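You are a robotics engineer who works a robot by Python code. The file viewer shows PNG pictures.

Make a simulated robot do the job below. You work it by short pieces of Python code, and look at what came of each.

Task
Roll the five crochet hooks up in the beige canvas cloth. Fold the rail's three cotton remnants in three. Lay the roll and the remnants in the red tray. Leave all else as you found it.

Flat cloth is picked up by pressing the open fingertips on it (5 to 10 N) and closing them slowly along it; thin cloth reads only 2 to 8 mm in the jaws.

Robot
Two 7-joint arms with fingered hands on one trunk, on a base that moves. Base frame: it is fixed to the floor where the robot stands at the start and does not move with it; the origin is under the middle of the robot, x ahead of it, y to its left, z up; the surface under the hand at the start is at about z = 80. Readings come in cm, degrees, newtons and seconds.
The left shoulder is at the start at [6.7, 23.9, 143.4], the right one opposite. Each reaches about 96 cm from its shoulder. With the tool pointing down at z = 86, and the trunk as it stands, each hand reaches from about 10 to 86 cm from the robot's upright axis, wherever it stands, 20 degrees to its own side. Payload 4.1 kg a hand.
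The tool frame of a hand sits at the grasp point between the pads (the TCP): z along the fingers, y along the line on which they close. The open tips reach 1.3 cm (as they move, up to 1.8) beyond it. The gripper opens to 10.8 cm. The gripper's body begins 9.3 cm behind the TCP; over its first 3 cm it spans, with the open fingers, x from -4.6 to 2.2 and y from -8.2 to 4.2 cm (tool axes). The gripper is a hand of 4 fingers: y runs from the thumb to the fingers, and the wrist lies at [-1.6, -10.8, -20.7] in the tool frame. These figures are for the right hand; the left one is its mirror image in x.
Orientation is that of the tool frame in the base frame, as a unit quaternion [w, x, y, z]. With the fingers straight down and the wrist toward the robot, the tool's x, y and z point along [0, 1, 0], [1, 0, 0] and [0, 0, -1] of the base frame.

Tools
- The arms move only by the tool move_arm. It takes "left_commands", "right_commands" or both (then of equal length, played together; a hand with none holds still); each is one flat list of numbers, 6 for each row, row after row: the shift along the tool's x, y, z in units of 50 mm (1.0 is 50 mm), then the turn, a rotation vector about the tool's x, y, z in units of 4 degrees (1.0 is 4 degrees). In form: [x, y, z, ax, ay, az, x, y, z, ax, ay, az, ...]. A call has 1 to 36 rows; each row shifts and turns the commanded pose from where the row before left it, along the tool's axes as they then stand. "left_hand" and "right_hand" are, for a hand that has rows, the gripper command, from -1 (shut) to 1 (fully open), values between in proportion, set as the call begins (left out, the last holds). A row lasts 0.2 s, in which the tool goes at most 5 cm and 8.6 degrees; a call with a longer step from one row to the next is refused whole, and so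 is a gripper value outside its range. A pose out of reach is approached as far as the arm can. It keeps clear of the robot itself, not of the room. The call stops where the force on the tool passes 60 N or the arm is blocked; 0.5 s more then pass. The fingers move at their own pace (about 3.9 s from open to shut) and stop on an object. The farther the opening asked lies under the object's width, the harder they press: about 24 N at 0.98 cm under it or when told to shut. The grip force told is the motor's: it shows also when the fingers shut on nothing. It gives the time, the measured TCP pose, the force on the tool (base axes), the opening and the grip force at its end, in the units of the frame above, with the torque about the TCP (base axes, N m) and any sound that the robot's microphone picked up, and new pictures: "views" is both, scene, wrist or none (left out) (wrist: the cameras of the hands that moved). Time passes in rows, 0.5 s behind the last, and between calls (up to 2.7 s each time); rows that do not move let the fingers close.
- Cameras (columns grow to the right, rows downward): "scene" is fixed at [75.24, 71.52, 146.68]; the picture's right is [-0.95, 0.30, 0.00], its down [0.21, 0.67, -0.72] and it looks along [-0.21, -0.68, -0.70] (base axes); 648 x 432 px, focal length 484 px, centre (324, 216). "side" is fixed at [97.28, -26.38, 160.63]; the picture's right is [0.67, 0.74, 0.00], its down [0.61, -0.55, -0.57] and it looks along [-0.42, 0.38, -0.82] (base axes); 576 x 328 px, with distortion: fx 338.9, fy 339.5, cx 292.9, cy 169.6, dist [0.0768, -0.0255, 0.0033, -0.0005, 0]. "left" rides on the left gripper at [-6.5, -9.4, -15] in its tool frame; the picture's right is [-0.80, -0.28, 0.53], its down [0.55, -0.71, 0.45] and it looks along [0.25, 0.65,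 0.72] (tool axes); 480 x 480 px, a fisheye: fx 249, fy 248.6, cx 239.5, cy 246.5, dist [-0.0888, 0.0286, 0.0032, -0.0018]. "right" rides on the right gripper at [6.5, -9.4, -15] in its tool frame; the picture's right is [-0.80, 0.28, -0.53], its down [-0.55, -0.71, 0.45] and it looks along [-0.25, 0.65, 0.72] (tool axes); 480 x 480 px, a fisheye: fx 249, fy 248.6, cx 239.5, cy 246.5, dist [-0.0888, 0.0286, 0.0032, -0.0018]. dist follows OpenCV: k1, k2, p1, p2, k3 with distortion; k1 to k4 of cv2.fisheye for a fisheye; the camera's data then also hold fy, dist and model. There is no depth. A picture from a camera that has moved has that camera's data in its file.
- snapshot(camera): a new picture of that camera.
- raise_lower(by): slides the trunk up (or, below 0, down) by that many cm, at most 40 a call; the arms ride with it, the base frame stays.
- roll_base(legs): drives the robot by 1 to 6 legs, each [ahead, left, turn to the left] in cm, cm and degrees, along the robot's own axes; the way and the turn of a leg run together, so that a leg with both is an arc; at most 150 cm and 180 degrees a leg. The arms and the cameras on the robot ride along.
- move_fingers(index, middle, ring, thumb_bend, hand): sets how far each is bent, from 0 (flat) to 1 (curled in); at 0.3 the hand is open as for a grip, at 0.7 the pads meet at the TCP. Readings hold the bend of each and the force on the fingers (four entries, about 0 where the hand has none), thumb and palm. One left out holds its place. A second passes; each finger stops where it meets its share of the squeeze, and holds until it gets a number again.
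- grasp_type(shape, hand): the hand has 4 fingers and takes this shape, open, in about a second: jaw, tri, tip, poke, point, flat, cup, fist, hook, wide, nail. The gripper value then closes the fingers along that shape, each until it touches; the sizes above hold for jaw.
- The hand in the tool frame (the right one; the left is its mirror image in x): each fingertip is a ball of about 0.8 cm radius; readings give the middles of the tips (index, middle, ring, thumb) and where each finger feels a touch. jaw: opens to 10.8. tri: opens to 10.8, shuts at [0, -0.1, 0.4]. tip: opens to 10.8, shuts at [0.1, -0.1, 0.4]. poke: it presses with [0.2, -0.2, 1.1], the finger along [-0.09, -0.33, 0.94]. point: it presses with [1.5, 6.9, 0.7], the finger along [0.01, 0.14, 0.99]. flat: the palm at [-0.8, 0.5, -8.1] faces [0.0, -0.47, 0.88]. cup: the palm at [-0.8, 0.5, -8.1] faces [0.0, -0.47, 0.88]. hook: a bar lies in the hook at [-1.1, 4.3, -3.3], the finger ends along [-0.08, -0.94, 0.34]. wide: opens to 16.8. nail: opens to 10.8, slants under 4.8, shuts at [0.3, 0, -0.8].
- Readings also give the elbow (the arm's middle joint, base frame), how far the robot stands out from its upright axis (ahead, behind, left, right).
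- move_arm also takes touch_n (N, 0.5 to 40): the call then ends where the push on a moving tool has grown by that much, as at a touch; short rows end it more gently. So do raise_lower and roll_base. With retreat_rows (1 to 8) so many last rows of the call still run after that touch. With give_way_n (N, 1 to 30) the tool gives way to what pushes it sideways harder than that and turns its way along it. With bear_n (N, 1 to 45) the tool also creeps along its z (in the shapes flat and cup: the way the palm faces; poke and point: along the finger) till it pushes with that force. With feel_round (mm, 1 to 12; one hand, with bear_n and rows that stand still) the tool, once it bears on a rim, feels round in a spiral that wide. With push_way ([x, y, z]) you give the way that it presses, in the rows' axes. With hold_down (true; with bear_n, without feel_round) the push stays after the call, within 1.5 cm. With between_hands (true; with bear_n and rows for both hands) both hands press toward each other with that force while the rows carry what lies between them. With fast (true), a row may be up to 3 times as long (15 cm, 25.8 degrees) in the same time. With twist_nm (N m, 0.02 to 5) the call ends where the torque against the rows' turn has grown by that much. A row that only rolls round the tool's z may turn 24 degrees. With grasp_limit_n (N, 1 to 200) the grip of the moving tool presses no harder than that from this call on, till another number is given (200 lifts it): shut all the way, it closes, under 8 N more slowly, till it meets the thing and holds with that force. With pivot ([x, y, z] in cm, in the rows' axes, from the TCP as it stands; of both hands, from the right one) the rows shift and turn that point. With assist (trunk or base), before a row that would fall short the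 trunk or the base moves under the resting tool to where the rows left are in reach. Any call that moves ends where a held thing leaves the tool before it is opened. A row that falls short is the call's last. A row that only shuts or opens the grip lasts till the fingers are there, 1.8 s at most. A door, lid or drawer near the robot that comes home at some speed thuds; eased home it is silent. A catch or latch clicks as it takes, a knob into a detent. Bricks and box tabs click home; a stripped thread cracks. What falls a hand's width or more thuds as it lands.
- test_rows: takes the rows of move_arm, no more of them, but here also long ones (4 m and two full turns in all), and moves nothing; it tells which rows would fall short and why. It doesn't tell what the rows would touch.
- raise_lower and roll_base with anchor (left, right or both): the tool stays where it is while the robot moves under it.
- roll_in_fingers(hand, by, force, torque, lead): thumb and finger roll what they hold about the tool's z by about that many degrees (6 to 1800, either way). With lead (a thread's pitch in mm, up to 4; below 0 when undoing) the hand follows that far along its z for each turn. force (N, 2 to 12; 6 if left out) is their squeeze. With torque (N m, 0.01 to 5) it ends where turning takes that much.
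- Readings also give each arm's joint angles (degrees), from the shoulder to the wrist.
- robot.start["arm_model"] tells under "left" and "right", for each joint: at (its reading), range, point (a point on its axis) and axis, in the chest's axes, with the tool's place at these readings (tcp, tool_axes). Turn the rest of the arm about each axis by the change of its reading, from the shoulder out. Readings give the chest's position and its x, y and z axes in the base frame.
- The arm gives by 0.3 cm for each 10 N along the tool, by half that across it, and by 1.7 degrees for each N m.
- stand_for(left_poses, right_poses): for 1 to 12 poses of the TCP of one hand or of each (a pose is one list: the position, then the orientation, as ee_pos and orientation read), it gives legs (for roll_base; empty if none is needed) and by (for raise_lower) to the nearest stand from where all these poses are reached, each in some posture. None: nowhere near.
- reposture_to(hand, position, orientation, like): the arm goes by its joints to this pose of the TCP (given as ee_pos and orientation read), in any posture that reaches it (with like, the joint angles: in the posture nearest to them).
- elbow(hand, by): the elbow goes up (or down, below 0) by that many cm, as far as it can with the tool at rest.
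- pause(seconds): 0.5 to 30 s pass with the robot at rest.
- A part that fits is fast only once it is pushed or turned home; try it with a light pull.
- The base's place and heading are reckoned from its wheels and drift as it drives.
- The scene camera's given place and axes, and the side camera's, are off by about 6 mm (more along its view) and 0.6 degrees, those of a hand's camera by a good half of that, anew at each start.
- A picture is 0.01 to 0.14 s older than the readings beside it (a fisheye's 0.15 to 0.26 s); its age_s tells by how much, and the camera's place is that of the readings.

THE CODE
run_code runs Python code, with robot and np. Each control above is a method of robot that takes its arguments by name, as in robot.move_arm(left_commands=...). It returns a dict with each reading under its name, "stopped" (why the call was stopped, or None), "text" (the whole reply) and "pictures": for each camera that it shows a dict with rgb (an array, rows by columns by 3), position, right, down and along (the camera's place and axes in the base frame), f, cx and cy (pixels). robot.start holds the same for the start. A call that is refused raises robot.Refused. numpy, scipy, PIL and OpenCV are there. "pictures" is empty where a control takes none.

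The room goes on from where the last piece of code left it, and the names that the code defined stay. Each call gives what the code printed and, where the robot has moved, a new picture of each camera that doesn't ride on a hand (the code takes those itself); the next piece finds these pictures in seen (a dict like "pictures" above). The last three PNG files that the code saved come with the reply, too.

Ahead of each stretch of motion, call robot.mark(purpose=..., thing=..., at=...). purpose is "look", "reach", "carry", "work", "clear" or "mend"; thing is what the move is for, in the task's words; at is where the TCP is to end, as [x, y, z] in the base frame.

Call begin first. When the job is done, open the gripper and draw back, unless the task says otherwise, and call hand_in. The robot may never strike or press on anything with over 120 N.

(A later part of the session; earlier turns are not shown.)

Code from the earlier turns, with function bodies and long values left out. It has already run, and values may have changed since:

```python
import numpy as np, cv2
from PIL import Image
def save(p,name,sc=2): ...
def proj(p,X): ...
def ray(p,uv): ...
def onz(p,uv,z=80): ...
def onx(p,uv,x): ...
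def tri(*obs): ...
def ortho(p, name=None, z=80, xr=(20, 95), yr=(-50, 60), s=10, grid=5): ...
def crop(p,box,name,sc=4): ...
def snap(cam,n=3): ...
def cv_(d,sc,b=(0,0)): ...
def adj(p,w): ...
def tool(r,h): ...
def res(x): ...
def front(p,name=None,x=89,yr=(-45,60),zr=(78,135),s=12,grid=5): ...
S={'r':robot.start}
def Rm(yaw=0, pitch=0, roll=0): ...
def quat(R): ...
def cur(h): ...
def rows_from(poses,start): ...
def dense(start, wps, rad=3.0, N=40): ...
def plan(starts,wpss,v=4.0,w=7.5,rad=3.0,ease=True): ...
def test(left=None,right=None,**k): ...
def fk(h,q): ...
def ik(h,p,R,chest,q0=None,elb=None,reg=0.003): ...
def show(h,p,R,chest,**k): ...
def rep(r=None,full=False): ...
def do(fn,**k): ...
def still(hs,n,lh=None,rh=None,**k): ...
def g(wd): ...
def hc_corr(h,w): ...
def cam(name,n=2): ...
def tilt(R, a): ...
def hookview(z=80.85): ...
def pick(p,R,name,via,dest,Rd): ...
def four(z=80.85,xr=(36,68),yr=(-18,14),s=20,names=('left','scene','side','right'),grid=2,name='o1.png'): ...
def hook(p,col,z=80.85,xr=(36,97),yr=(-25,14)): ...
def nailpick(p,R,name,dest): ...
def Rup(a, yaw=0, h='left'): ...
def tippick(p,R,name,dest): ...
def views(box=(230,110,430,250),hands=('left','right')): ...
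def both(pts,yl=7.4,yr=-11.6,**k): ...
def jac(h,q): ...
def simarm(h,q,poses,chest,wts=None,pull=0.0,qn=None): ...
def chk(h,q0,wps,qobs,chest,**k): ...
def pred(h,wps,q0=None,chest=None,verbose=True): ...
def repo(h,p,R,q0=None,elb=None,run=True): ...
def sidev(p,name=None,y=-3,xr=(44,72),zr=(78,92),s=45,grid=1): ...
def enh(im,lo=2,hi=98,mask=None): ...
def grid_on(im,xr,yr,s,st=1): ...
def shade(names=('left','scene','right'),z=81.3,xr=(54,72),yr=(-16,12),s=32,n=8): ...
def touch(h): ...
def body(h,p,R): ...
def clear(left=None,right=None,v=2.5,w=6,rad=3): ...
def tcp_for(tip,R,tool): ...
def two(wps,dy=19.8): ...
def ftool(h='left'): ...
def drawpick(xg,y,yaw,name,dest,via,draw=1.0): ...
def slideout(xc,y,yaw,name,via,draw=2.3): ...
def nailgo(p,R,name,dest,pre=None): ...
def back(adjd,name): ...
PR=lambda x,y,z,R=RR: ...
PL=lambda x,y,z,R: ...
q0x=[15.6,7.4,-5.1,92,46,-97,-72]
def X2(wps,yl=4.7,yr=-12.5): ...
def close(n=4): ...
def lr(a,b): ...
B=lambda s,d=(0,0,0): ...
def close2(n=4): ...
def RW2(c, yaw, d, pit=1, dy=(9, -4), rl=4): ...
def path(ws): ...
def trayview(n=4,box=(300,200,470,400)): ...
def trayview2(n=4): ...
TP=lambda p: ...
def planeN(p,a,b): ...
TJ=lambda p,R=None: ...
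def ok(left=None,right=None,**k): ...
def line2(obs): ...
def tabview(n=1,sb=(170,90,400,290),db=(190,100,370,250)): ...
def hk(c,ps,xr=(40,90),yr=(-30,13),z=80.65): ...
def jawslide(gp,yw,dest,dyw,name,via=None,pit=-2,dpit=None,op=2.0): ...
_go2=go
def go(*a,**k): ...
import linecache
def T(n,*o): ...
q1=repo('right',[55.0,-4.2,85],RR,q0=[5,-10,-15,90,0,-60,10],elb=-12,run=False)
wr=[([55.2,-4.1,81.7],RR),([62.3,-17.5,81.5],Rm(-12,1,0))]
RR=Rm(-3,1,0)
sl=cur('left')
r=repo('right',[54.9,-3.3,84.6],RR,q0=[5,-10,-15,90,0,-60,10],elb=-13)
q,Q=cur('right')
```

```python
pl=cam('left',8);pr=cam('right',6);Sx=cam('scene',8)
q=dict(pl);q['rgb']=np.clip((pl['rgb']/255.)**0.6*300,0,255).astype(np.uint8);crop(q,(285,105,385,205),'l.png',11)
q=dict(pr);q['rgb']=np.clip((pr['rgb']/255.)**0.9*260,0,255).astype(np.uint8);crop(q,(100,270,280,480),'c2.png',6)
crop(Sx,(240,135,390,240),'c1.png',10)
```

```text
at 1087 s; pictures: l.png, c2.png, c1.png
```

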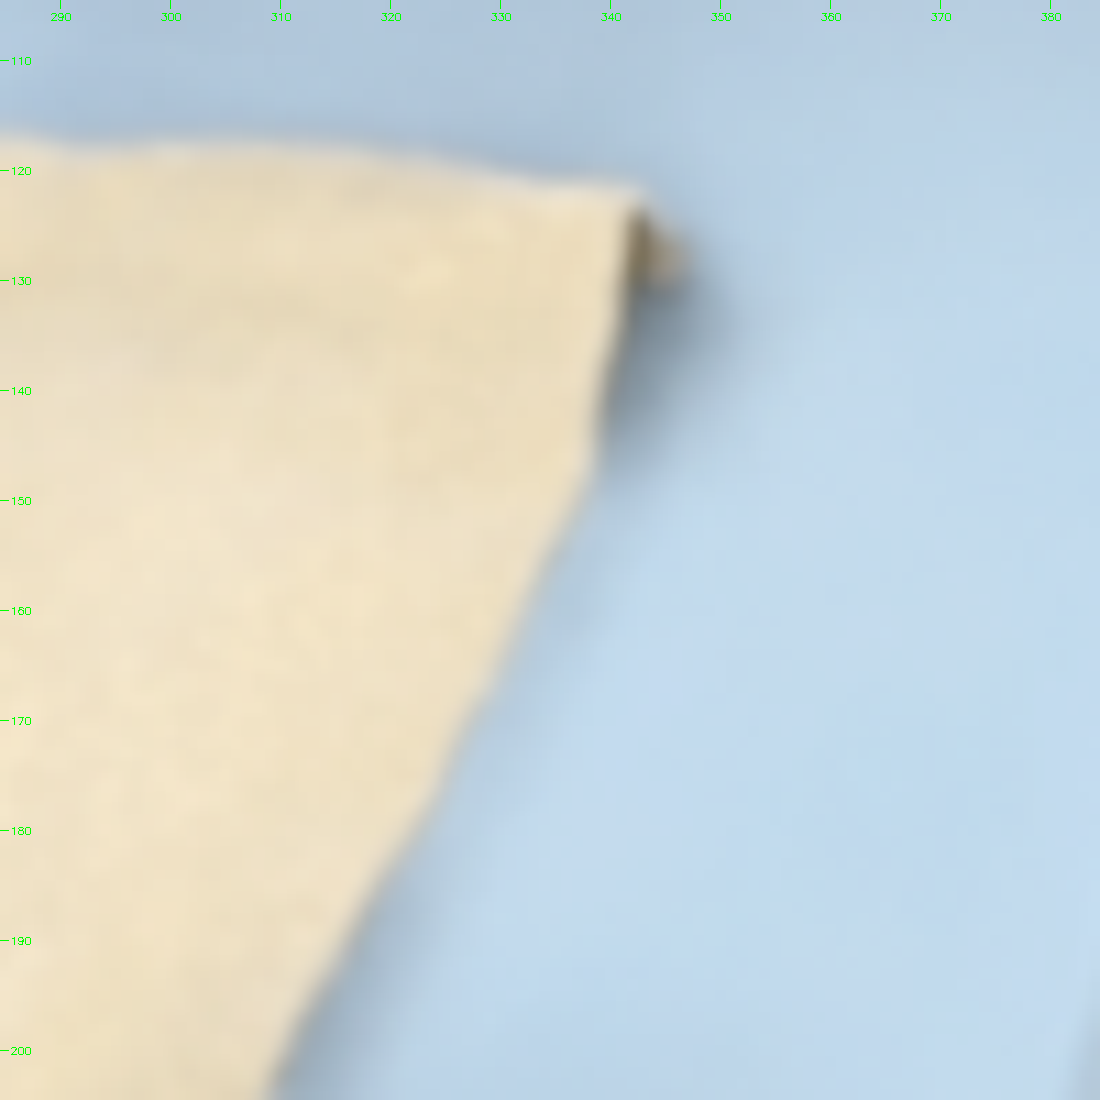

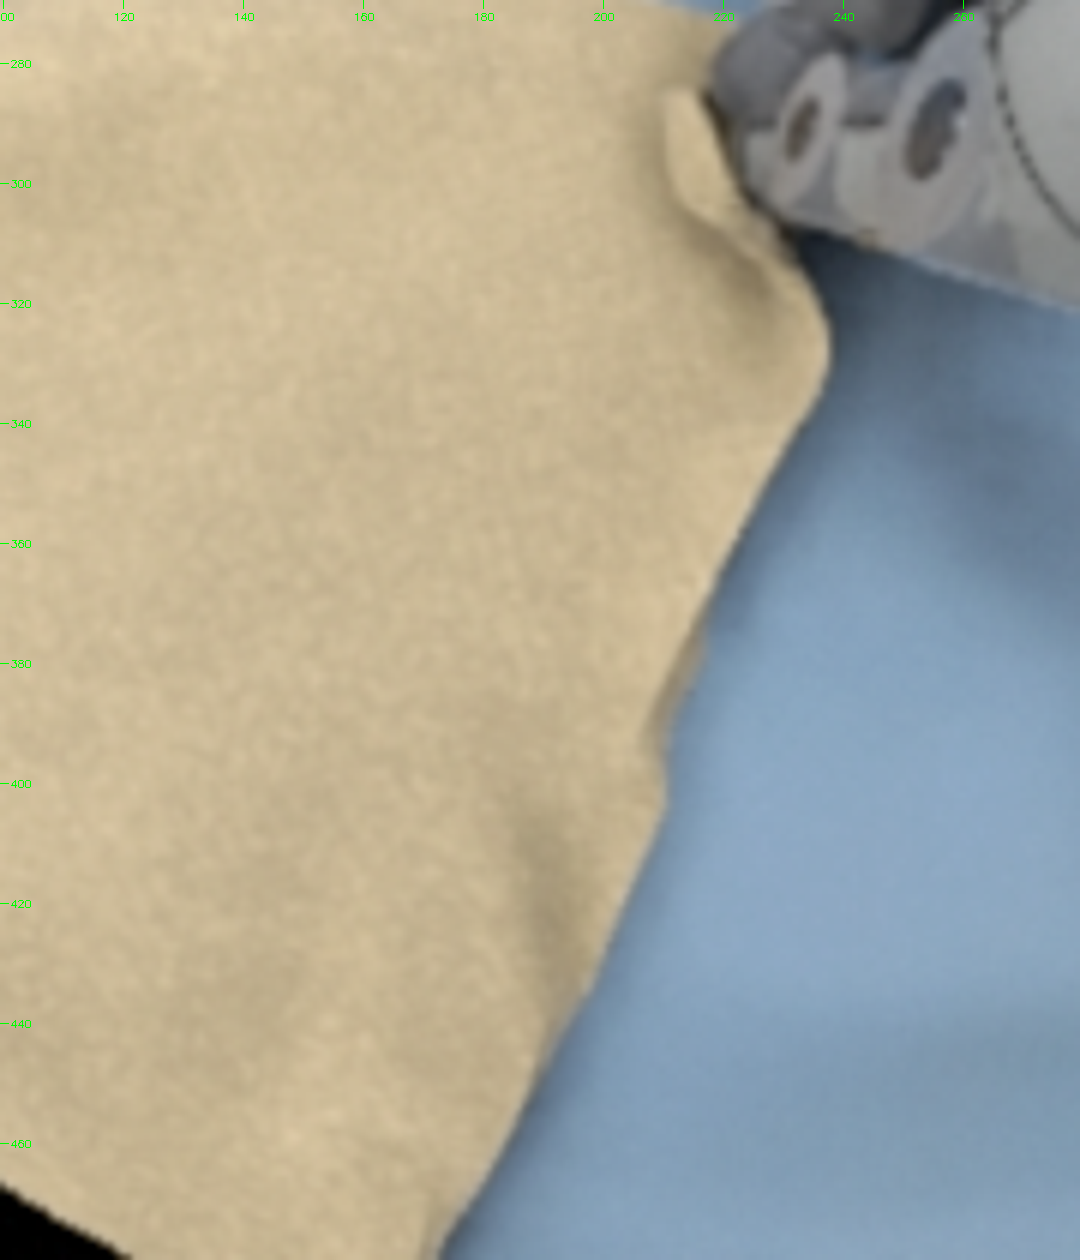

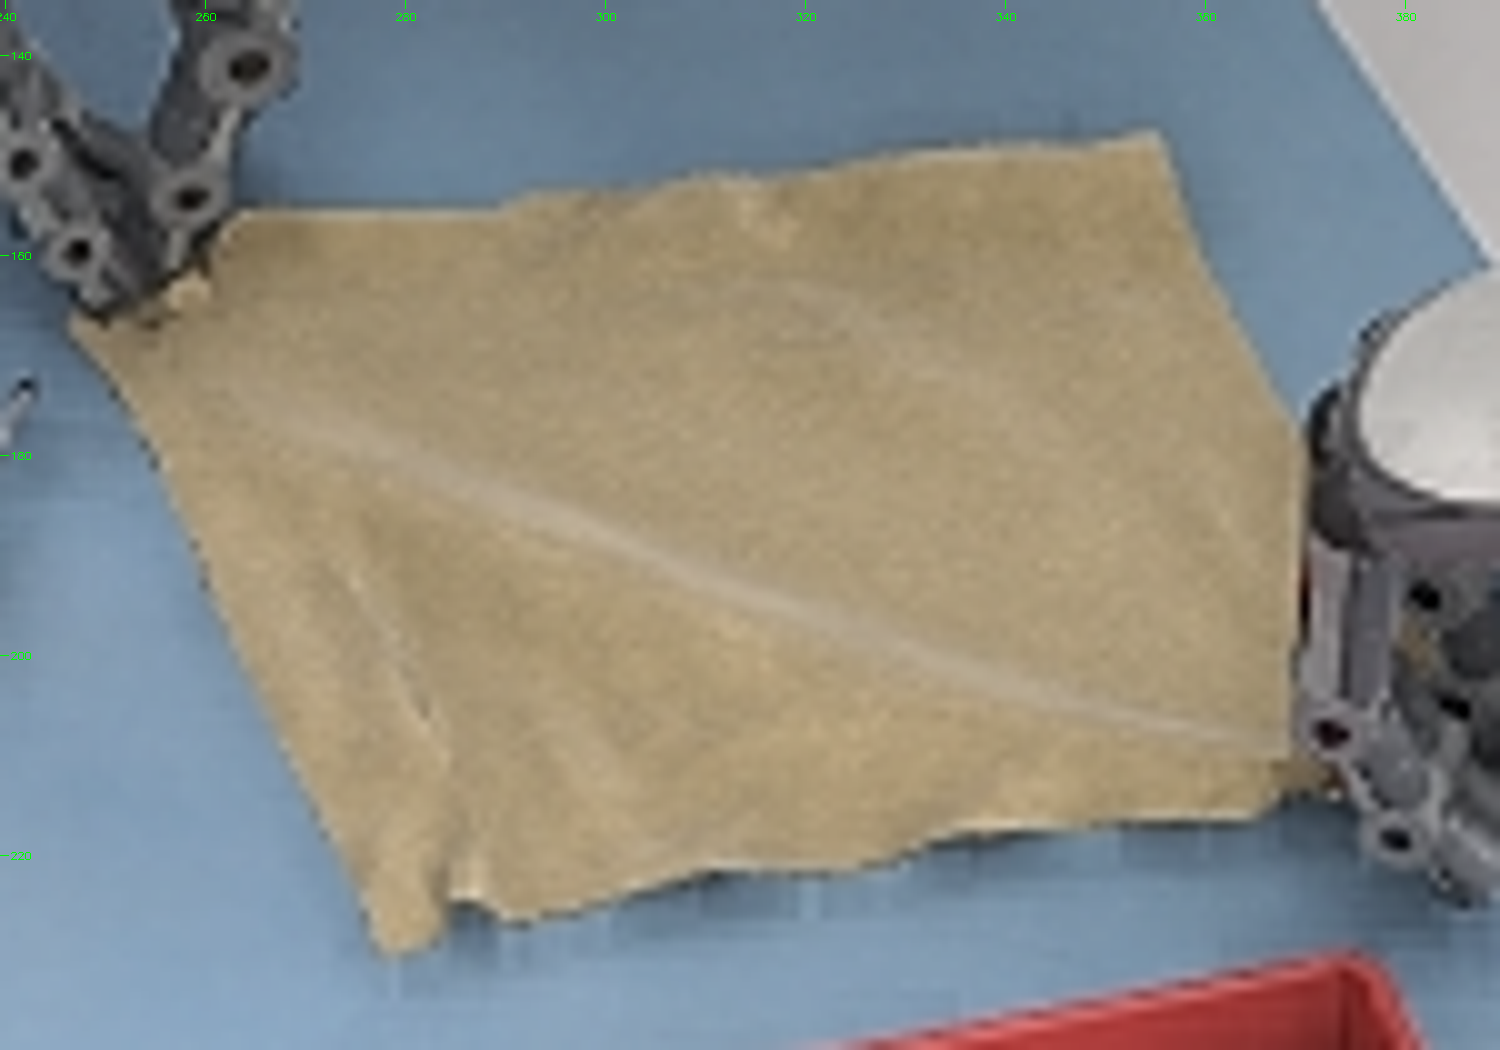

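```python
ch=np.array(S['r']['chest position'],float);print(q0x)
am=robot.start['arm_model']['right'];print([j['range'] for j in (am['joints'] if 'joints' in am else am.values() if isinstance(am,dict) and False else am.get('joints',[]))] if isinstance(am,dict) else '')
for x,z,a in((63.5,81.5,0),(63.5,81.5,-10),(62,81.5,0),(62,81.5,-10),(57,87,-20),(52,82.5,-30),(41.5,81.5,-3),(60,83,15)):
    L,R=X2([(x,z,a)],yl=7,yr=-10.5);o=[]
    for h,w_,el in(('left',L,32),('right',R,-28)):
        q,e,pts=ik(h,np.array(w_[0][0],float),w_[0][1],ch,q0=np.array(q0x,float),elb=el)
        o.append((round(float(e),2),q.round(0).tolist(),pts[3].round(0).tolist()))
    print(x,z,a,o)
```

```text
[15.6, 7.4, -5.1, 92, 46, -97, -72]
[]
63.5 81.5 0 [(0.01, [39.0, 17.0, -46.0, 56.0, 79.0, -58.0, -71.0], [36.0, 30.0, 116.0]), (0.0, [34.0, 11.0, -23.0, 54.0, 63.0, -70.0, -79.0], [34.0, -27.0, 114.0])]
63.5 81.5 -10 [(0.0, [31.0, 16.0, -39.0, 67.0, 65.0, -55.0, -71.0], [31.0, 31.0, 113.0]), (0.0, [26.0, 10.0, -19.0, 65.0, 54.0, -67.0, -82.0], [29.0, -28.0, 111.0])]
62 81.5 0 [(0.01, [35.0, 17.0, -42.0, 61.0, 73.0, -60.0, -69.0], [34.0, 30.0, 115.0]), (0.0, [30.0, 10.0, -21.0, 59.0, 59.0, -72.0, -78.0], [32.0, -28.0, 112.0])]
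62 81.5 -10 [(0.0, [27.0, 16.0, -37.0, 70.0, 61.0, -57.0, -70.0], [30.0, 31.0, 112.0]), (0.0, [23.0, 9.0, -19.0, 69.0, 52.0, -68.0, -81.0], [27.0, -28.0, 110.0])]
57 87 -20 [(0.0, [12.0, 14.0, -30.0, 96.0, 44.0, -63.0, -67.0], [20.0, 32.0, 107.0]), (0.0, [9.0, 8.0, -16.0, 96.0, 42.0, -72.0, -79.0], [18.0, -28.0, 106.0])]
52 82.5 -30 [(0.0, [1.0, 14.0, -33.0, 98.0, 36.0, -49.0, -76.0], [12.0, 32.0, 106.0]), (0.0, [-2.0, 7.0, -20.0, 99.0, 39.0, -58.0, -90.0], [10.0, -28.0, 105.0])]
41.5 81.5 -3 [(0.0, [-1.0, 14.0, -32.0, 103.0, 44.0, -72.0, -62.0], [11.0, 32.0, 106.0]), (0.0, [-4.0, 7.0, -19.0, 103.0, 42.0, -81.0, -73.0], [9.0, -28.0, 105.0])]
60 83 15 [(0.02, [43.0, 16.0, -48.0, 50.0, 88.0, -68.0, -67.0], [38.0, 29.0, 118.0]), (0.01, [38.0, 11.0, -26.0, 48.0, 69.0, -80.0, -72.0], [36.0, -27.0, 116.0])]
at 1087 s; pictures: none, as the robot has not moved
```

```python
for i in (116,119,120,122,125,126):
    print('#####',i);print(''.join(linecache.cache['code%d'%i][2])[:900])
pl=cam('left',3);pr=cam('right',3);Sx=cam('scene',4);sd=cam('side',6)
for c in('purple','yellow','orange'): hk(c,[Sx,pr,sd],xr=(66,85),yr=(-27,6))
hk('green',[Sx,sd],xr=(55,80),yr=(20,45),z=81.0)
hk('pink',[Sx,pl,sd],xr=(36,46),yr=(10,30))
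```

```text
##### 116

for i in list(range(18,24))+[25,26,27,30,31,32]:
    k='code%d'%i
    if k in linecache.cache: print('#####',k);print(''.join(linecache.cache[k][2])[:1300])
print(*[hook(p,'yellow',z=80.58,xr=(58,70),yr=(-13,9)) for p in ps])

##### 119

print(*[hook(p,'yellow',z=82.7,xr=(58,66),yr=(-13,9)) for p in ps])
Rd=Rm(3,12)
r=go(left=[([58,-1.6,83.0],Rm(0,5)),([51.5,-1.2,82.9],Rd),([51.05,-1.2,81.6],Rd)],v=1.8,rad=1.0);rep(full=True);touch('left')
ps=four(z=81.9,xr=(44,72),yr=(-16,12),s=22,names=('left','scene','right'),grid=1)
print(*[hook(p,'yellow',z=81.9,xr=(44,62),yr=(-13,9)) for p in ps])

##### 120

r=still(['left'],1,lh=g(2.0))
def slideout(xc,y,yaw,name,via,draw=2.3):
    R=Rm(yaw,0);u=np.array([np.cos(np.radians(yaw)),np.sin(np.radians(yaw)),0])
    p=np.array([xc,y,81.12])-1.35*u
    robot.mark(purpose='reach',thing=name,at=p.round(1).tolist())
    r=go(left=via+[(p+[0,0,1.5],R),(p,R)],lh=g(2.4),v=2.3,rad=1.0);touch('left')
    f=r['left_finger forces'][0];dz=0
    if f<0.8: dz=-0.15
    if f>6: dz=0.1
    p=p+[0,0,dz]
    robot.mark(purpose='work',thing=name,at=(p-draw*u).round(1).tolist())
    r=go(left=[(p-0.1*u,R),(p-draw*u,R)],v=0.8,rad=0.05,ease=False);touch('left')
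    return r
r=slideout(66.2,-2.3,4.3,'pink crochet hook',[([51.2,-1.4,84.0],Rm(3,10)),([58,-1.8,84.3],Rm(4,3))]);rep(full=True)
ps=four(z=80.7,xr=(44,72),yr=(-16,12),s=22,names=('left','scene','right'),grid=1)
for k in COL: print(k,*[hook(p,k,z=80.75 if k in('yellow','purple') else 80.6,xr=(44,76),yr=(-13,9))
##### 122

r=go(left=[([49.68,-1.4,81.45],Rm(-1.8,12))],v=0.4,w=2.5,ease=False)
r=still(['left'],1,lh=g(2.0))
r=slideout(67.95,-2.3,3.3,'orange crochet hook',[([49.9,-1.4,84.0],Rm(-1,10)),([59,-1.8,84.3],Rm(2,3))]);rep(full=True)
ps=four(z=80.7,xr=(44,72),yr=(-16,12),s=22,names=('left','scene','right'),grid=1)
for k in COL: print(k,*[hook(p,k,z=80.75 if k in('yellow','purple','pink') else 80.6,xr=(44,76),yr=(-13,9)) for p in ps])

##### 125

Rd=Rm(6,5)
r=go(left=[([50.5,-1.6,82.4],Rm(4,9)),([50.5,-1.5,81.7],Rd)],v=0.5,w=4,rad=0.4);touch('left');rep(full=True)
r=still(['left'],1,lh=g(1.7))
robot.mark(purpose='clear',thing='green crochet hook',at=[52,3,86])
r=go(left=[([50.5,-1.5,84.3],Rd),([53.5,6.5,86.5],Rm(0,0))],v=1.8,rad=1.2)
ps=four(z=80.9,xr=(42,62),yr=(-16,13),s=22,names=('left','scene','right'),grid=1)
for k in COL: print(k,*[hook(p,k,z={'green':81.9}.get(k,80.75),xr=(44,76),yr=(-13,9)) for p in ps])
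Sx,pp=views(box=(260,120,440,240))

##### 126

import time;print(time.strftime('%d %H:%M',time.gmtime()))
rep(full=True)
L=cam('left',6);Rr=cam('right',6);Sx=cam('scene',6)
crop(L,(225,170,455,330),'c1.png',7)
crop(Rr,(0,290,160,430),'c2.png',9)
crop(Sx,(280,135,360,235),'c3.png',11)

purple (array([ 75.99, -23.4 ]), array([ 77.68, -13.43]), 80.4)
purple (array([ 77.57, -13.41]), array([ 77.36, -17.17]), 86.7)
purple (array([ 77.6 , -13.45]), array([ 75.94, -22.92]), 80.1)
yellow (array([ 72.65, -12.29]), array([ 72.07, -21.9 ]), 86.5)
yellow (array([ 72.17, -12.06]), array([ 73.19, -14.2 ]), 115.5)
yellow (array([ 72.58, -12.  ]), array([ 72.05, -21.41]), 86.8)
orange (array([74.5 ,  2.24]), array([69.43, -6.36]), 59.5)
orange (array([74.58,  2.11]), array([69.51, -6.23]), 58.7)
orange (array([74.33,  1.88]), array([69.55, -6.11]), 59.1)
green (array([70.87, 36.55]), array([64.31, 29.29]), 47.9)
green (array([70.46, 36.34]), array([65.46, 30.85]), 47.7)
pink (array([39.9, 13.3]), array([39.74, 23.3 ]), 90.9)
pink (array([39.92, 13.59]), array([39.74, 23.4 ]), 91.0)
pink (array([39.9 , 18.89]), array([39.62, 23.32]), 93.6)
at 1087 s; pictures: none, as the robot has not moved
```

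```python
ql,Ql=cur('left');qr,Qr=cur('right')
robot.mark(purpose='reach',thing='pink crochet hook',at=[39.8,19.1,80.2])
wl=[(ql+[0.2,-0.3,0.15],Ql),(ql+[0.2,-0.3,3],Ql),([40.2,17.5,87.5],Rm(-8,0,0))]
wr=[(qr+[-0.9,0.8,0.15],Qr),(qr+[-0.9,0.8,3],Qr),([70.5,-15.5,87.5],Rm(-5,0,0))]
pred('right',wr);print(test(wl,wr)['text'][:100])
go(left=wl,right=wr,v=1.8,w=5,rad=0.8,soft=True) if False else _go2(left=wl,right=wr,v=1.8,w=5,rad=0.8)
rep()
do('grasp_type',shape='nail',hand='left');do('grasp_type',shape='nail',hand='right')
ps=four(z=80.3,xr=(38,70),yr=(-18,16),s=18,names=('left','scene','side','right'),grid=2)
```

```text
right q [ 25.  12. -34.  72.  -2. -59.  47.] elbow [ 28.3 -28.8 110.4] elbow y range -28.8 -26.9 zmin 107.4 wrist y -16.2 -12.5 zmin 102.5
every row is in reach
left fingertips at the last pose, as now bent (base frame): [[40.4, 16.4, 86.9
t 1089.0 stopped: None | base [1.98, -0.21, -0.4] chest [2.11, -0.03, 143.37] out [74.0, 29.0, 49.0, 39.0]
  left [40.22 17.49 87.41] F [2.4, 0.9, -1.5] w 0.0 gf 3.5 ff [0.0, 0.1, 0.1, 0.0, 0.1, 0.0] elb [2.4, 40.4, 109.3] q [-12.6, 29.2, -45.0, 118.3, -14.6, -60.8, 46.2]
  right [ 70.54 -15.46  87.44] F [-1.4, -1.9, -3.1] w 0.0 gf 3.2 ff [0.1, 0.1, 0.0, 0.0, 0.1, 0.1] elb [28.9, -30.4, 111.0] q [26.6, 14.9, -39.0, 72.9, -0.8, -59.1, 52.2]
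at 1091 s; pictures: scene, side, o1.png
```

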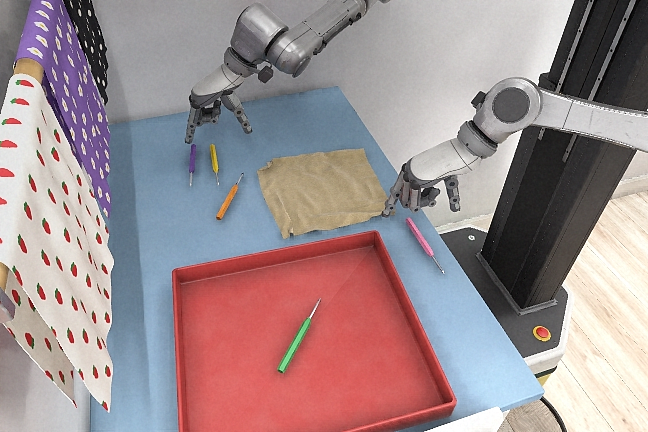

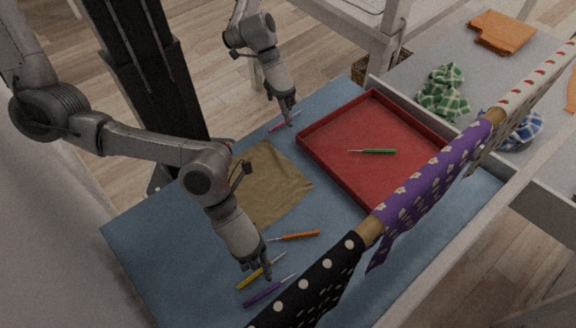

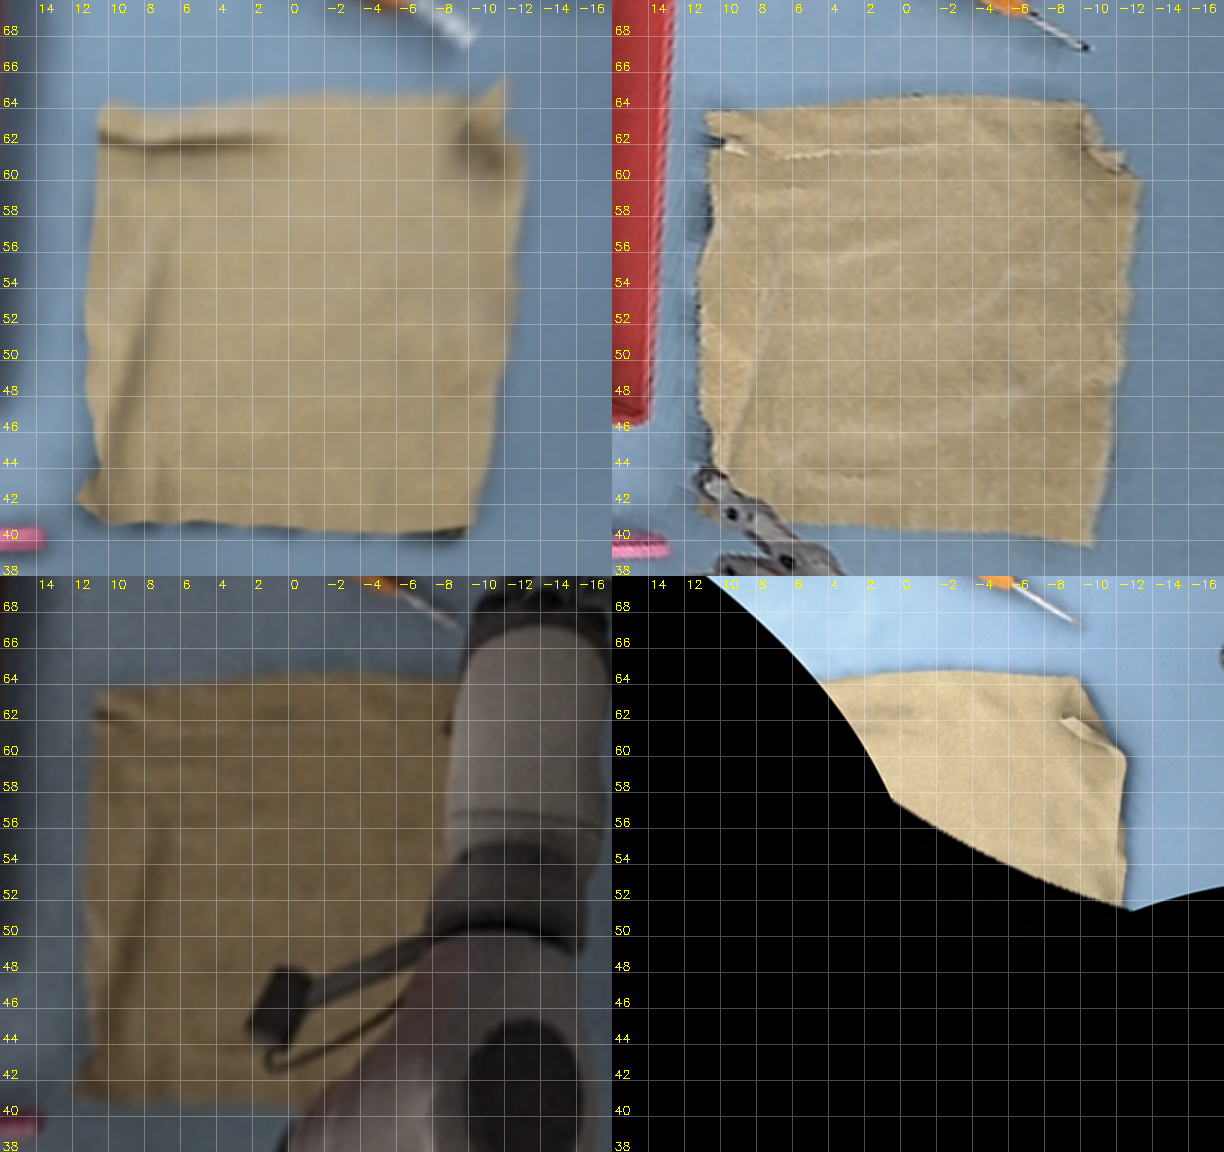

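```python
def npick(h,butt,nose,name,dest,via=(),zt=0.0,d=5.7,pit=0,yaw=None,op=2.3,v=2.2):
    butt=np.array(butt,float);u=np.array(nose,float)-butt;u/=np.linalg.norm(u);gp=butt+d*u
    yw=((np.degrees(np.arctan2(u[1],u[0]))-90+90)%180)-90 if yaw is None else yaw
    R=Rm(yw,pit,0);P=lambda z:np.array([gp[0],gp[1],z+zt])
    robot.mark(purpose='reach',thing=name,at=P(80.2).round(1).tolist())
    kw=lambda val:{h[0]+'h':val}
    w_=list(via)+[(P(83.0),R),(P(81.3),R)]
    if h=='right': pred(h,w_)
    go(**{h:w_},**kw(g(op)),v=v,w=6,rad=1.0)
    n=0
    while S['r'][h+'_grip_width']>op+0.5 and n<4: still([h],2);n+=1
    go(**{h:[(P(80.2),R)]},v=0.6,ease=False)
    still([h],2,bear_n=3);touch(h)
    still([h],1,**kw(-1),grasp_limit_n=5,bear_n=3);touch(h);print('w',S['r'][h+'_grip_width'],cur(h)[0])
    robot.mark(purpose='carry',thing=name,at=dest)
    q=cur(h)[0]
    go(**{h:[([q[0],q[1],82.3+zt],R)]},v=0.8,ease=False);touch(h);print('w',S['r'][h+'_grip_width'],'gf',S['r'][h+'_grip_force'])
    return 0.35<S['r'][h+'_grip_width']<1.7
go(left=[([39.9,18.8,85.2],Rm(0,0,0))],lh=g(2.3),v=0.25,w=1.2,ease=False)
okk=npick('left',(39.9,13.45),(39.74,23.35),'pink crochet hook',[55.6,-1.8,80.8],v=1.0)
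if okk:
    Rd=Rm(1.5,0,0)
    go(left=[([40.8,15,84.3],Rd),([45,4,84.3],Rd),([55.0,-1.6,83.4],Rd),([55.6,-1.8,81.8],Rd)],v=2.2,rad=2);touch('left');rep()
ps=four(z=82.1,xr=(42,66),yr=(-14,14),s=22,names=('left','scene','side'),grid=1)
hk('pink',ps,xr=(48,62),yr=(-12,10),z=82.15)
```

```text
> left_touch: [[-0.58, 1.6, 0.11], -, -, -]
left touch [('idx', [41.43, 18.61, 79.98])] [2.4, 0.0, 0.1, 0.0, 0.0, 0.1]
   > left_touch: [[-0.25, 0.71, -0.61], -, -, [-0.12, -0.45, -0.69]]
left touch [('idx', [40.51, 18.89, 80.7]), ('thumb', [39.35, 19.01, 80.78])] [4.3, 0.0, 0.0, 0.0, 4.0, 0.1]
w 0.86 [39.8  19.13 80.09]
   > left_touch: [[-0.25, 0.63, -0.67], -, -, [-0.19, -0.39, -0.59]]
left touch [('idx', [40.43, 18.96, 82.91]), ('thumb', [39.41, 19.0, 82.83])] [3.7, 0.0, 0.0, 0.1, 3.6, 0.0]
w 0.81 gf 5.1
   > left_touch: [[-0.21, 0.77, -0.63], -, -, [-0.25, -0.47, -0.78]]
left touch [('idx', [56.39, -2.06, 82.48]), ('thumb', [55.16, -2.13, 82.63])] [3.5, 0.0, 0.0, 0.0, 3.5, 0.1]
t 1102.7 stopped: None | base [1.98, -0.21, -0.4] chest [2.22, -0.15, 143.36] out [76.0, 29.0, 31.0, 39.0]
  left [55.62 -1.87 81.85] F [2.8, 2.5, -0.8] w 0.77 gf 5.2 ff [3.5, 0.0, 0.0, 0.0, 3.5, 0.1] elb [20.7, 23.0, 106.7] q [15.0, 3.4, -53.6, 76.2, -20.2, -63.7, 67.1]
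  right [ 70.49 -15.56  87.43] F [0.0, -1.7, -2.8] w 10.38 gf 0.1 ff [0.1, 0.0, 0.0, 0.0, 0.0, 0.1] elb [28.7, -30.5, 110.9] q [26.3, 15.0, -39.0, 73.3, -1.0, -59.3, 52.3]
pink (array([56.1 , -1.09]), array([55.95, -7.41]), 88.7)
pink (array([55.33, -2.43]), array([55.71,  2.09]), 85.2)
pink (array([55.41, -1.87]), array([55.99, -6.79]), 96.7)
at 1103 s; pictures: scene, side, o1.png
```

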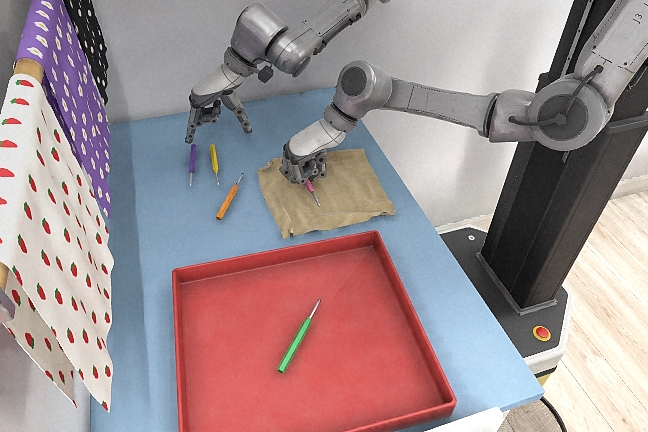

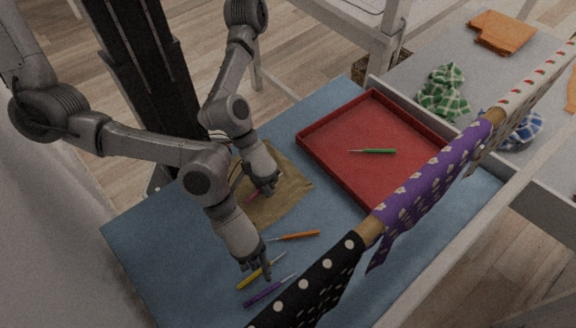

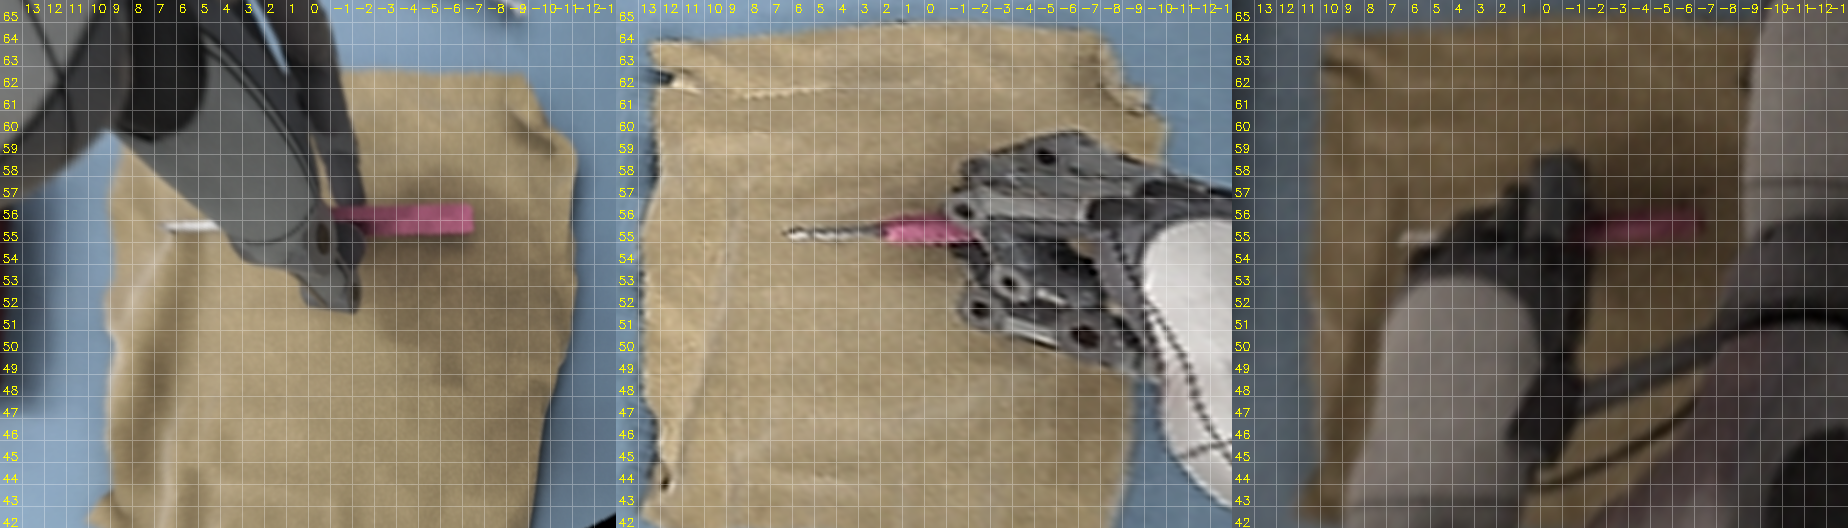

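```python
go(left=[([55.55,-1.85,80.7],Rd)],v=0.5,ease=False);touch('left')
still(['left'],1,lh=g(1.9))
Rg=Rm(-42,0,0)
via=[([55.55,-1.85,83.5],Rd),([58,10,87.5],Rm(-12,0,0)),([64.5,26,87.5],Rm(-35,0,0)),([66.7,31.9,85.2],Rg)]
robot.mark(purpose='reach',thing='green crochet hook',at=[66.9,32.2,80.6])
go(left=via,lh=g(2.0),v=3.2,w=6,rad=2.5)
pl=cam('left',2);Sx=cam('scene',3);sd=cam('side',5)
im=[ortho(p,None,z=81.0,xr=(57,76),yr=(22,41),s=30,grid=1) for p in(pl,Sx,sd)];Image.fromarray(np.hstack(im)).save('o1.png')
hk('green',[pl,Sx,sd],xr=(55,80),yr=(20,45),z=81.0);hk('pink',[Sx,sd],xr=(48,62),yr=(-12,10),z=80.85)
```

```text
> left_touch: [[-0.17, 0.67, -0.64], -, -, [-0.25, -0.48, -0.76]]
left touch [('idx', [56.33, -1.99, 81.39]), ('thumb', [55.19, -2.1, 81.51])] [3.7, 0.0, 0.0, 0.0, 3.4, 0.1]
green (array([67.67, 32.86]), array([64.6, 29.4]), 48.4)
green (array([70.86, 36.56]), array([65.22, 30.25]), 48.3)
green (array([70.39, 36.31]), array([67.8 , 33.49]), 47.5)
pink (array([55.72,  2.6 ]), array([56. , -7.6]), 91.6)
pink (array([55.68,  1.8 ]), array([55.95, -6.6 ]), 91.8)
at 1109 s; pictures: scene, side, o1.png
```

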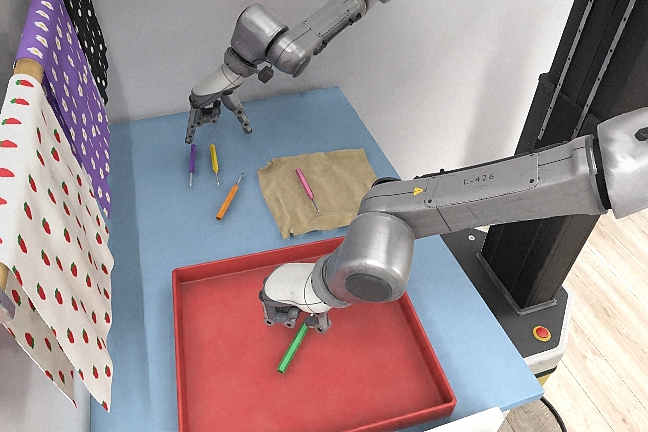

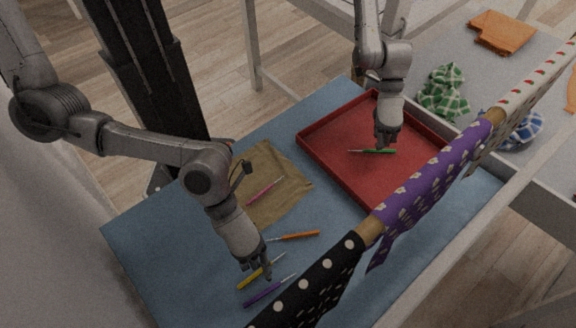

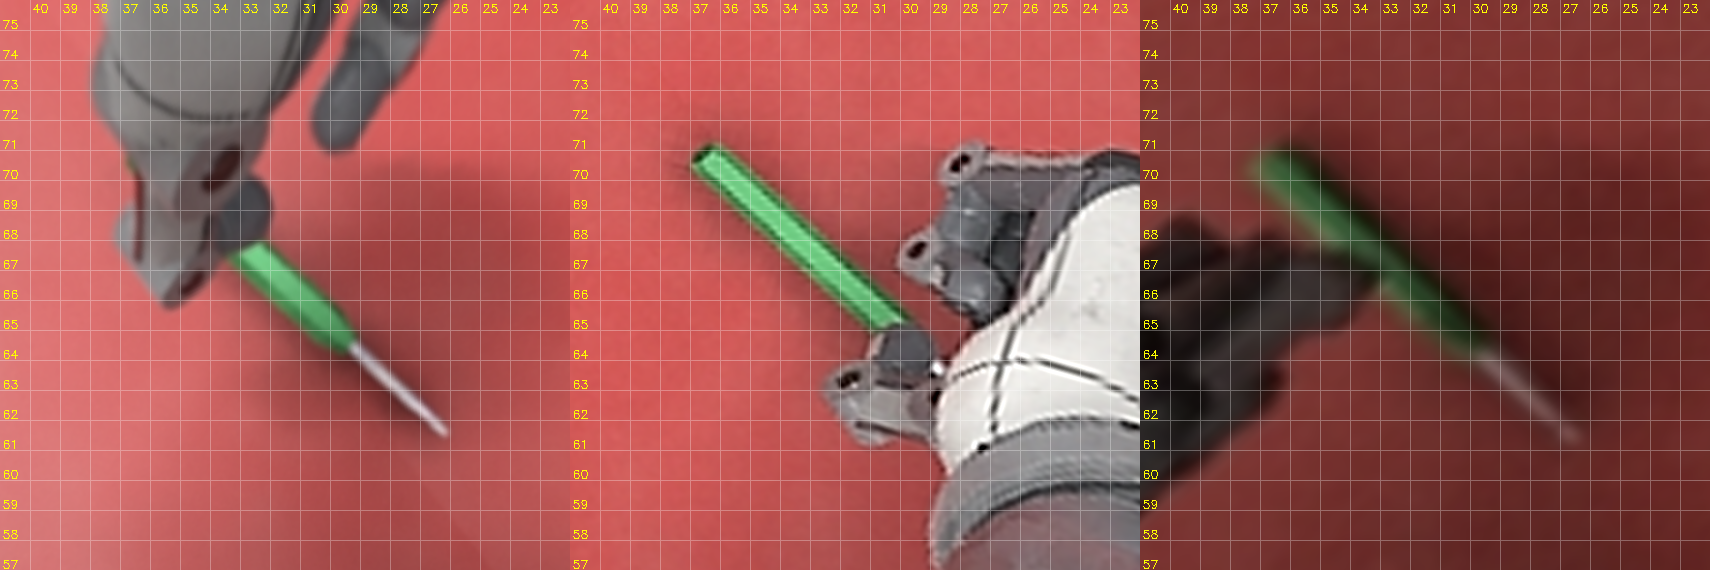

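```python
okk=npick('left',(70.85,36.5),(64.35,29.25),'green crochet hook',[54.4,1.3,81.4],zt=0.4,v=1.4)
if okk:
    Rd=Rm(1.7,10,0)
    wl=[([65.5,29.5,86.2],Rm(-38,2,0)),([59,14,86.5],Rm(-14,6,0)),([54.6,2.5,84.6],Rd),([54.35,1.3,82.8],Rd)]
    go(left=wl,v=2.4,w=5,rad=2);touch('left');rep()
ps=four(z=83.1,xr=(46,62),yr=(-12,12),s=26,names=('left','scene','side'),grid=1)
hk('green',ps,xr=(48,62),yr=(-12,10),z=83.1)
```

```text
> left_touch: [[-0.51, 1.65, 0.06], -, -, -]
   > left_touch: [[-0.47, 1.67, 0.06], -, -, [-0.46, -1.63, 0.06]]
left touch [('idx', [67.92, 30.72, 80.48]), ('thumb', [65.48, 32.94, 80.48])] [3.2, 0.0, 0.1, 0.0, 0.4, 0.1]
   > left_touch: [[-0.36, 0.63, -0.47], -, -, [-0.19, -0.52, -0.67]]
left touch [('idx', [67.24, 31.51, 81.06]), ('thumb', [66.5, 32.41, 81.26])] [6.3, 0.1, 0.1, 0.1, 4.4, 0.1]
w 0.77 [67.01 32.2  80.59]
   > left_touch: [[-0.29, 0.76, -0.67], -, -, [-0.18, -0.49, -0.59]]
left touch [('idx', [67.37, 31.44, 83.34]), ('thumb', [66.52, 32.37, 83.26])] [4.3, 0.1, 0.0, 0.0, 4.0, 0.0]
w 0.73 gf 5.0
   > left_touch: [[-0.25, 0.57, -0.57], -, -, [-0.25, -0.55, -0.57]]
left touch [('idx', [54.95, 1.03, 83.34]), ('thumb', [53.85, 1.0, 83.15])] [4.2, 0.0, 0.0, 0.0, 4.3, 0.0]
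t 1119.6 stopped: None | base [1.98, -0.21, -0.4] chest [2.22, -0.13, 143.44] out [76.0, 29.0, 34.0, 39.0]
  left [54.48  1.27 82.68] F [1.6, 0.2, 1.2] w 0.7 gf 4.3 ff [4.2, 0.0, 0.0, 0.0, 4.3, 0.0] elb [16.4, 25.7, 105.8] q [8.3, 7.0, -53.4, 80.5, -34.3, -58.2, 72.7]
  right [ 70.58 -15.57  87.54] F [0.9, -1.1, -3.1] w 10.38 gf 0.2 ff [0.0, 0.0, 0.0, 0.0, 0.0, 0.0] elb [28.8, -30.5, 111.1] q [26.5, 15.0, -39.0, 73.2, -0.9, -59.2, 52.2]
green (array([54.83,  1.92]), array([54.45, -2.41]), 84.9)
green (array([54.44,  7.4 ]), array([54.44,  2.2 ]), 90.0)
green (array([54.31, -0.29]), array([54.38, -1.6 ]), 93.1)
at 1120 s; pictures: scene, side, o1.png
```

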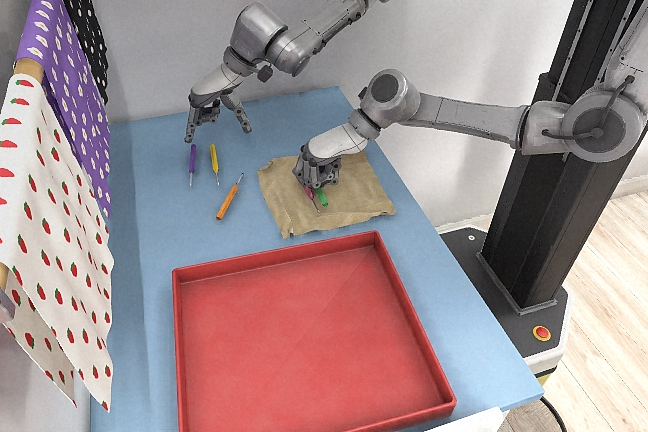

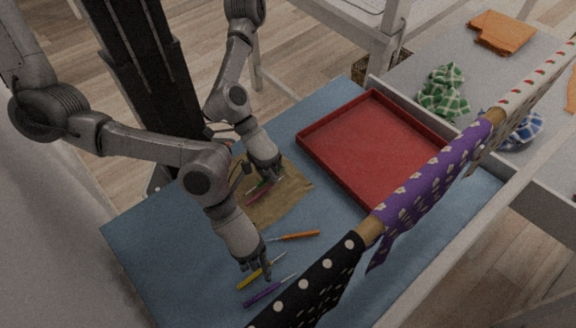

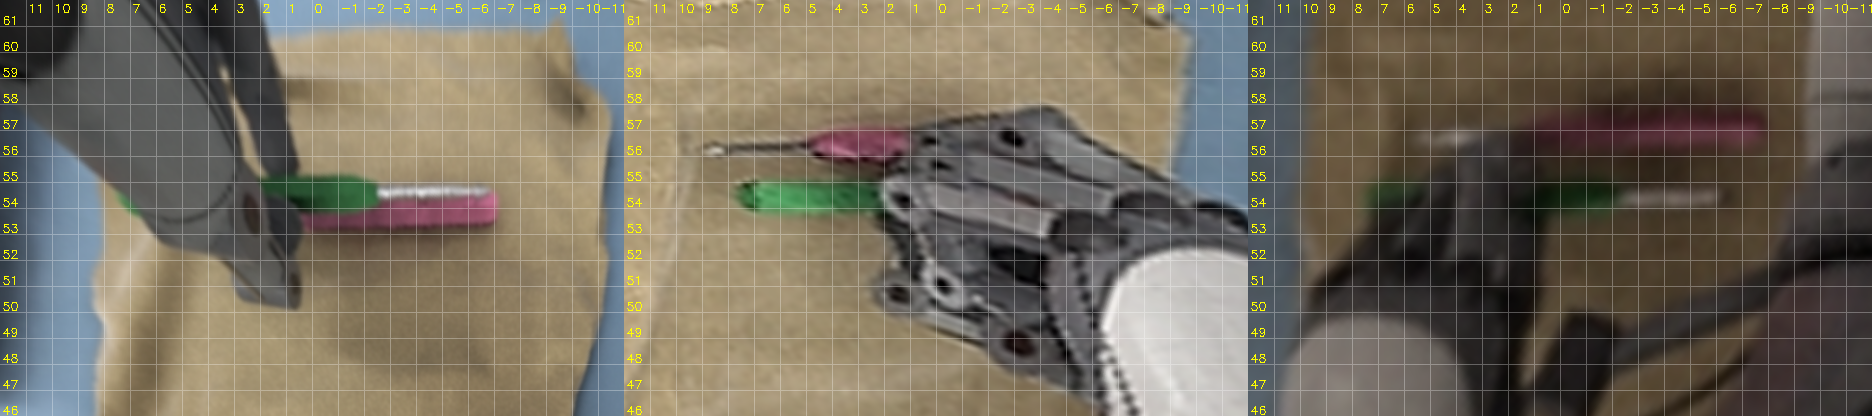

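```python
Rd=Rm(3.2,11,0)
go(left=[([54.42,0.8,81.9],Rd),([54.45,0.8,81.4],Rd)],v=0.5,w=3,rad=0.2,ease=False);touch('left')
still(['left'],1,lh=g(1.8))
robot.mark(purpose='reach',thing='yellow crochet hook',at=[72.4,-16.0,80.2])
wl=[([54.45,0.8,84.0],Rd),([60,14,88.5],Rm(-15,5,0)),([66,19,89],Rm(-28,2,0))]
wr=[([71,-15.6,87],Rm(-5,0,0)),([72.2,-15.9,85.5],Rm(-3.5,0,0)),([72.35,-16,84.2],Rm(-3.3,0,0))]
pred('right',wr)
go(left=wl,right=wr,rh=g(2.3),v=2.2,w=5,rad=2,hold=2);rep()
ps=[cam('right',2),cam('scene',3),cam('side',5)]
hk('yellow',ps,xr=(66,85),yr=(-27,6),z=80.6)
for c in('pink','green'): hk(c,ps[1:],xr=(48,62),yr=(-12,10),z=80.85)
im=[ortho(p,None,z=80.7,xr=(48,82),yr=(-26,12),s=16,grid=2) for p in ps];Image.fromarray(np.hstack(im)).save('o1.png')
```

```text
> left_touch: [[-0.31, 0.56, -0.59], -, -, [-0.13, -0.54, -0.5]]
left touch [('idx', [54.9, 0.48, 82.08]), ('thumb', [53.82, 0.6, 81.79])] [4.4, 0.0, 0.0, 0.0, 4.6, 0.0]
right q [ 29.  14. -40.  62.   1. -50.  51.] elbow [ 30.7 -29.3 111.9] elbow y range -30.0 -29.3 zmin 111.6 wrist y -17.0 -16.6 zmin 104.9
t 1125.7 stopped: None | base [1.98, -0.21, -0.4] chest [2.32, 0.0, 143.38] out [77.0, 29.0, 53.0, 38.0]
  left [65.93 19.13 89.03] F [1.3, 0.7, -0.4] w 1.87 gf 0.1 ff [0.0, 0.1, 0.1, 0.1, 0.0, 0.1] elb [28.7, 44.7, 117.6] q [28.4, 40.0, -56.7, 90.2, 26.1, -40.2, 33.1]
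  right [ 72.31 -15.87  84.3 ] F [1.1, -2.5, 0.1] w 2.33 gf 0.0 ff [0.0, 0.1, 0.1, 0.1, 0.0, 0.0] elb [30.3, -29.4, 111.7] q [29.0, 13.7, -39.6, 63.2, 1.2, -51.1, 50.7]
yellow (array([ 72.65, -12.02]), array([ 72.36, -16.63]), 86.4)
yellow (array([ 72.65, -12.3 ]), array([ 72.08, -22.  ]), 86.7)
yellow (array([ 72.15, -19.08]), array([ 71.98, -21.51]), 86.1)
pink (array([56.27, -4.98]), array([55.83, -7.61]), 80.5)
pink (array([55.6,  2. ]), array([55.89, -6.9 ]), 91.8)
green (array([54.58,  6.8 ]), array([54.7 ,  5.71]), 95.9)
green (array([54.47,  1.29]), array([54.64,  6.2 ]), 88.1)
at 1126 s; pictures: scene, side, o1.png
```

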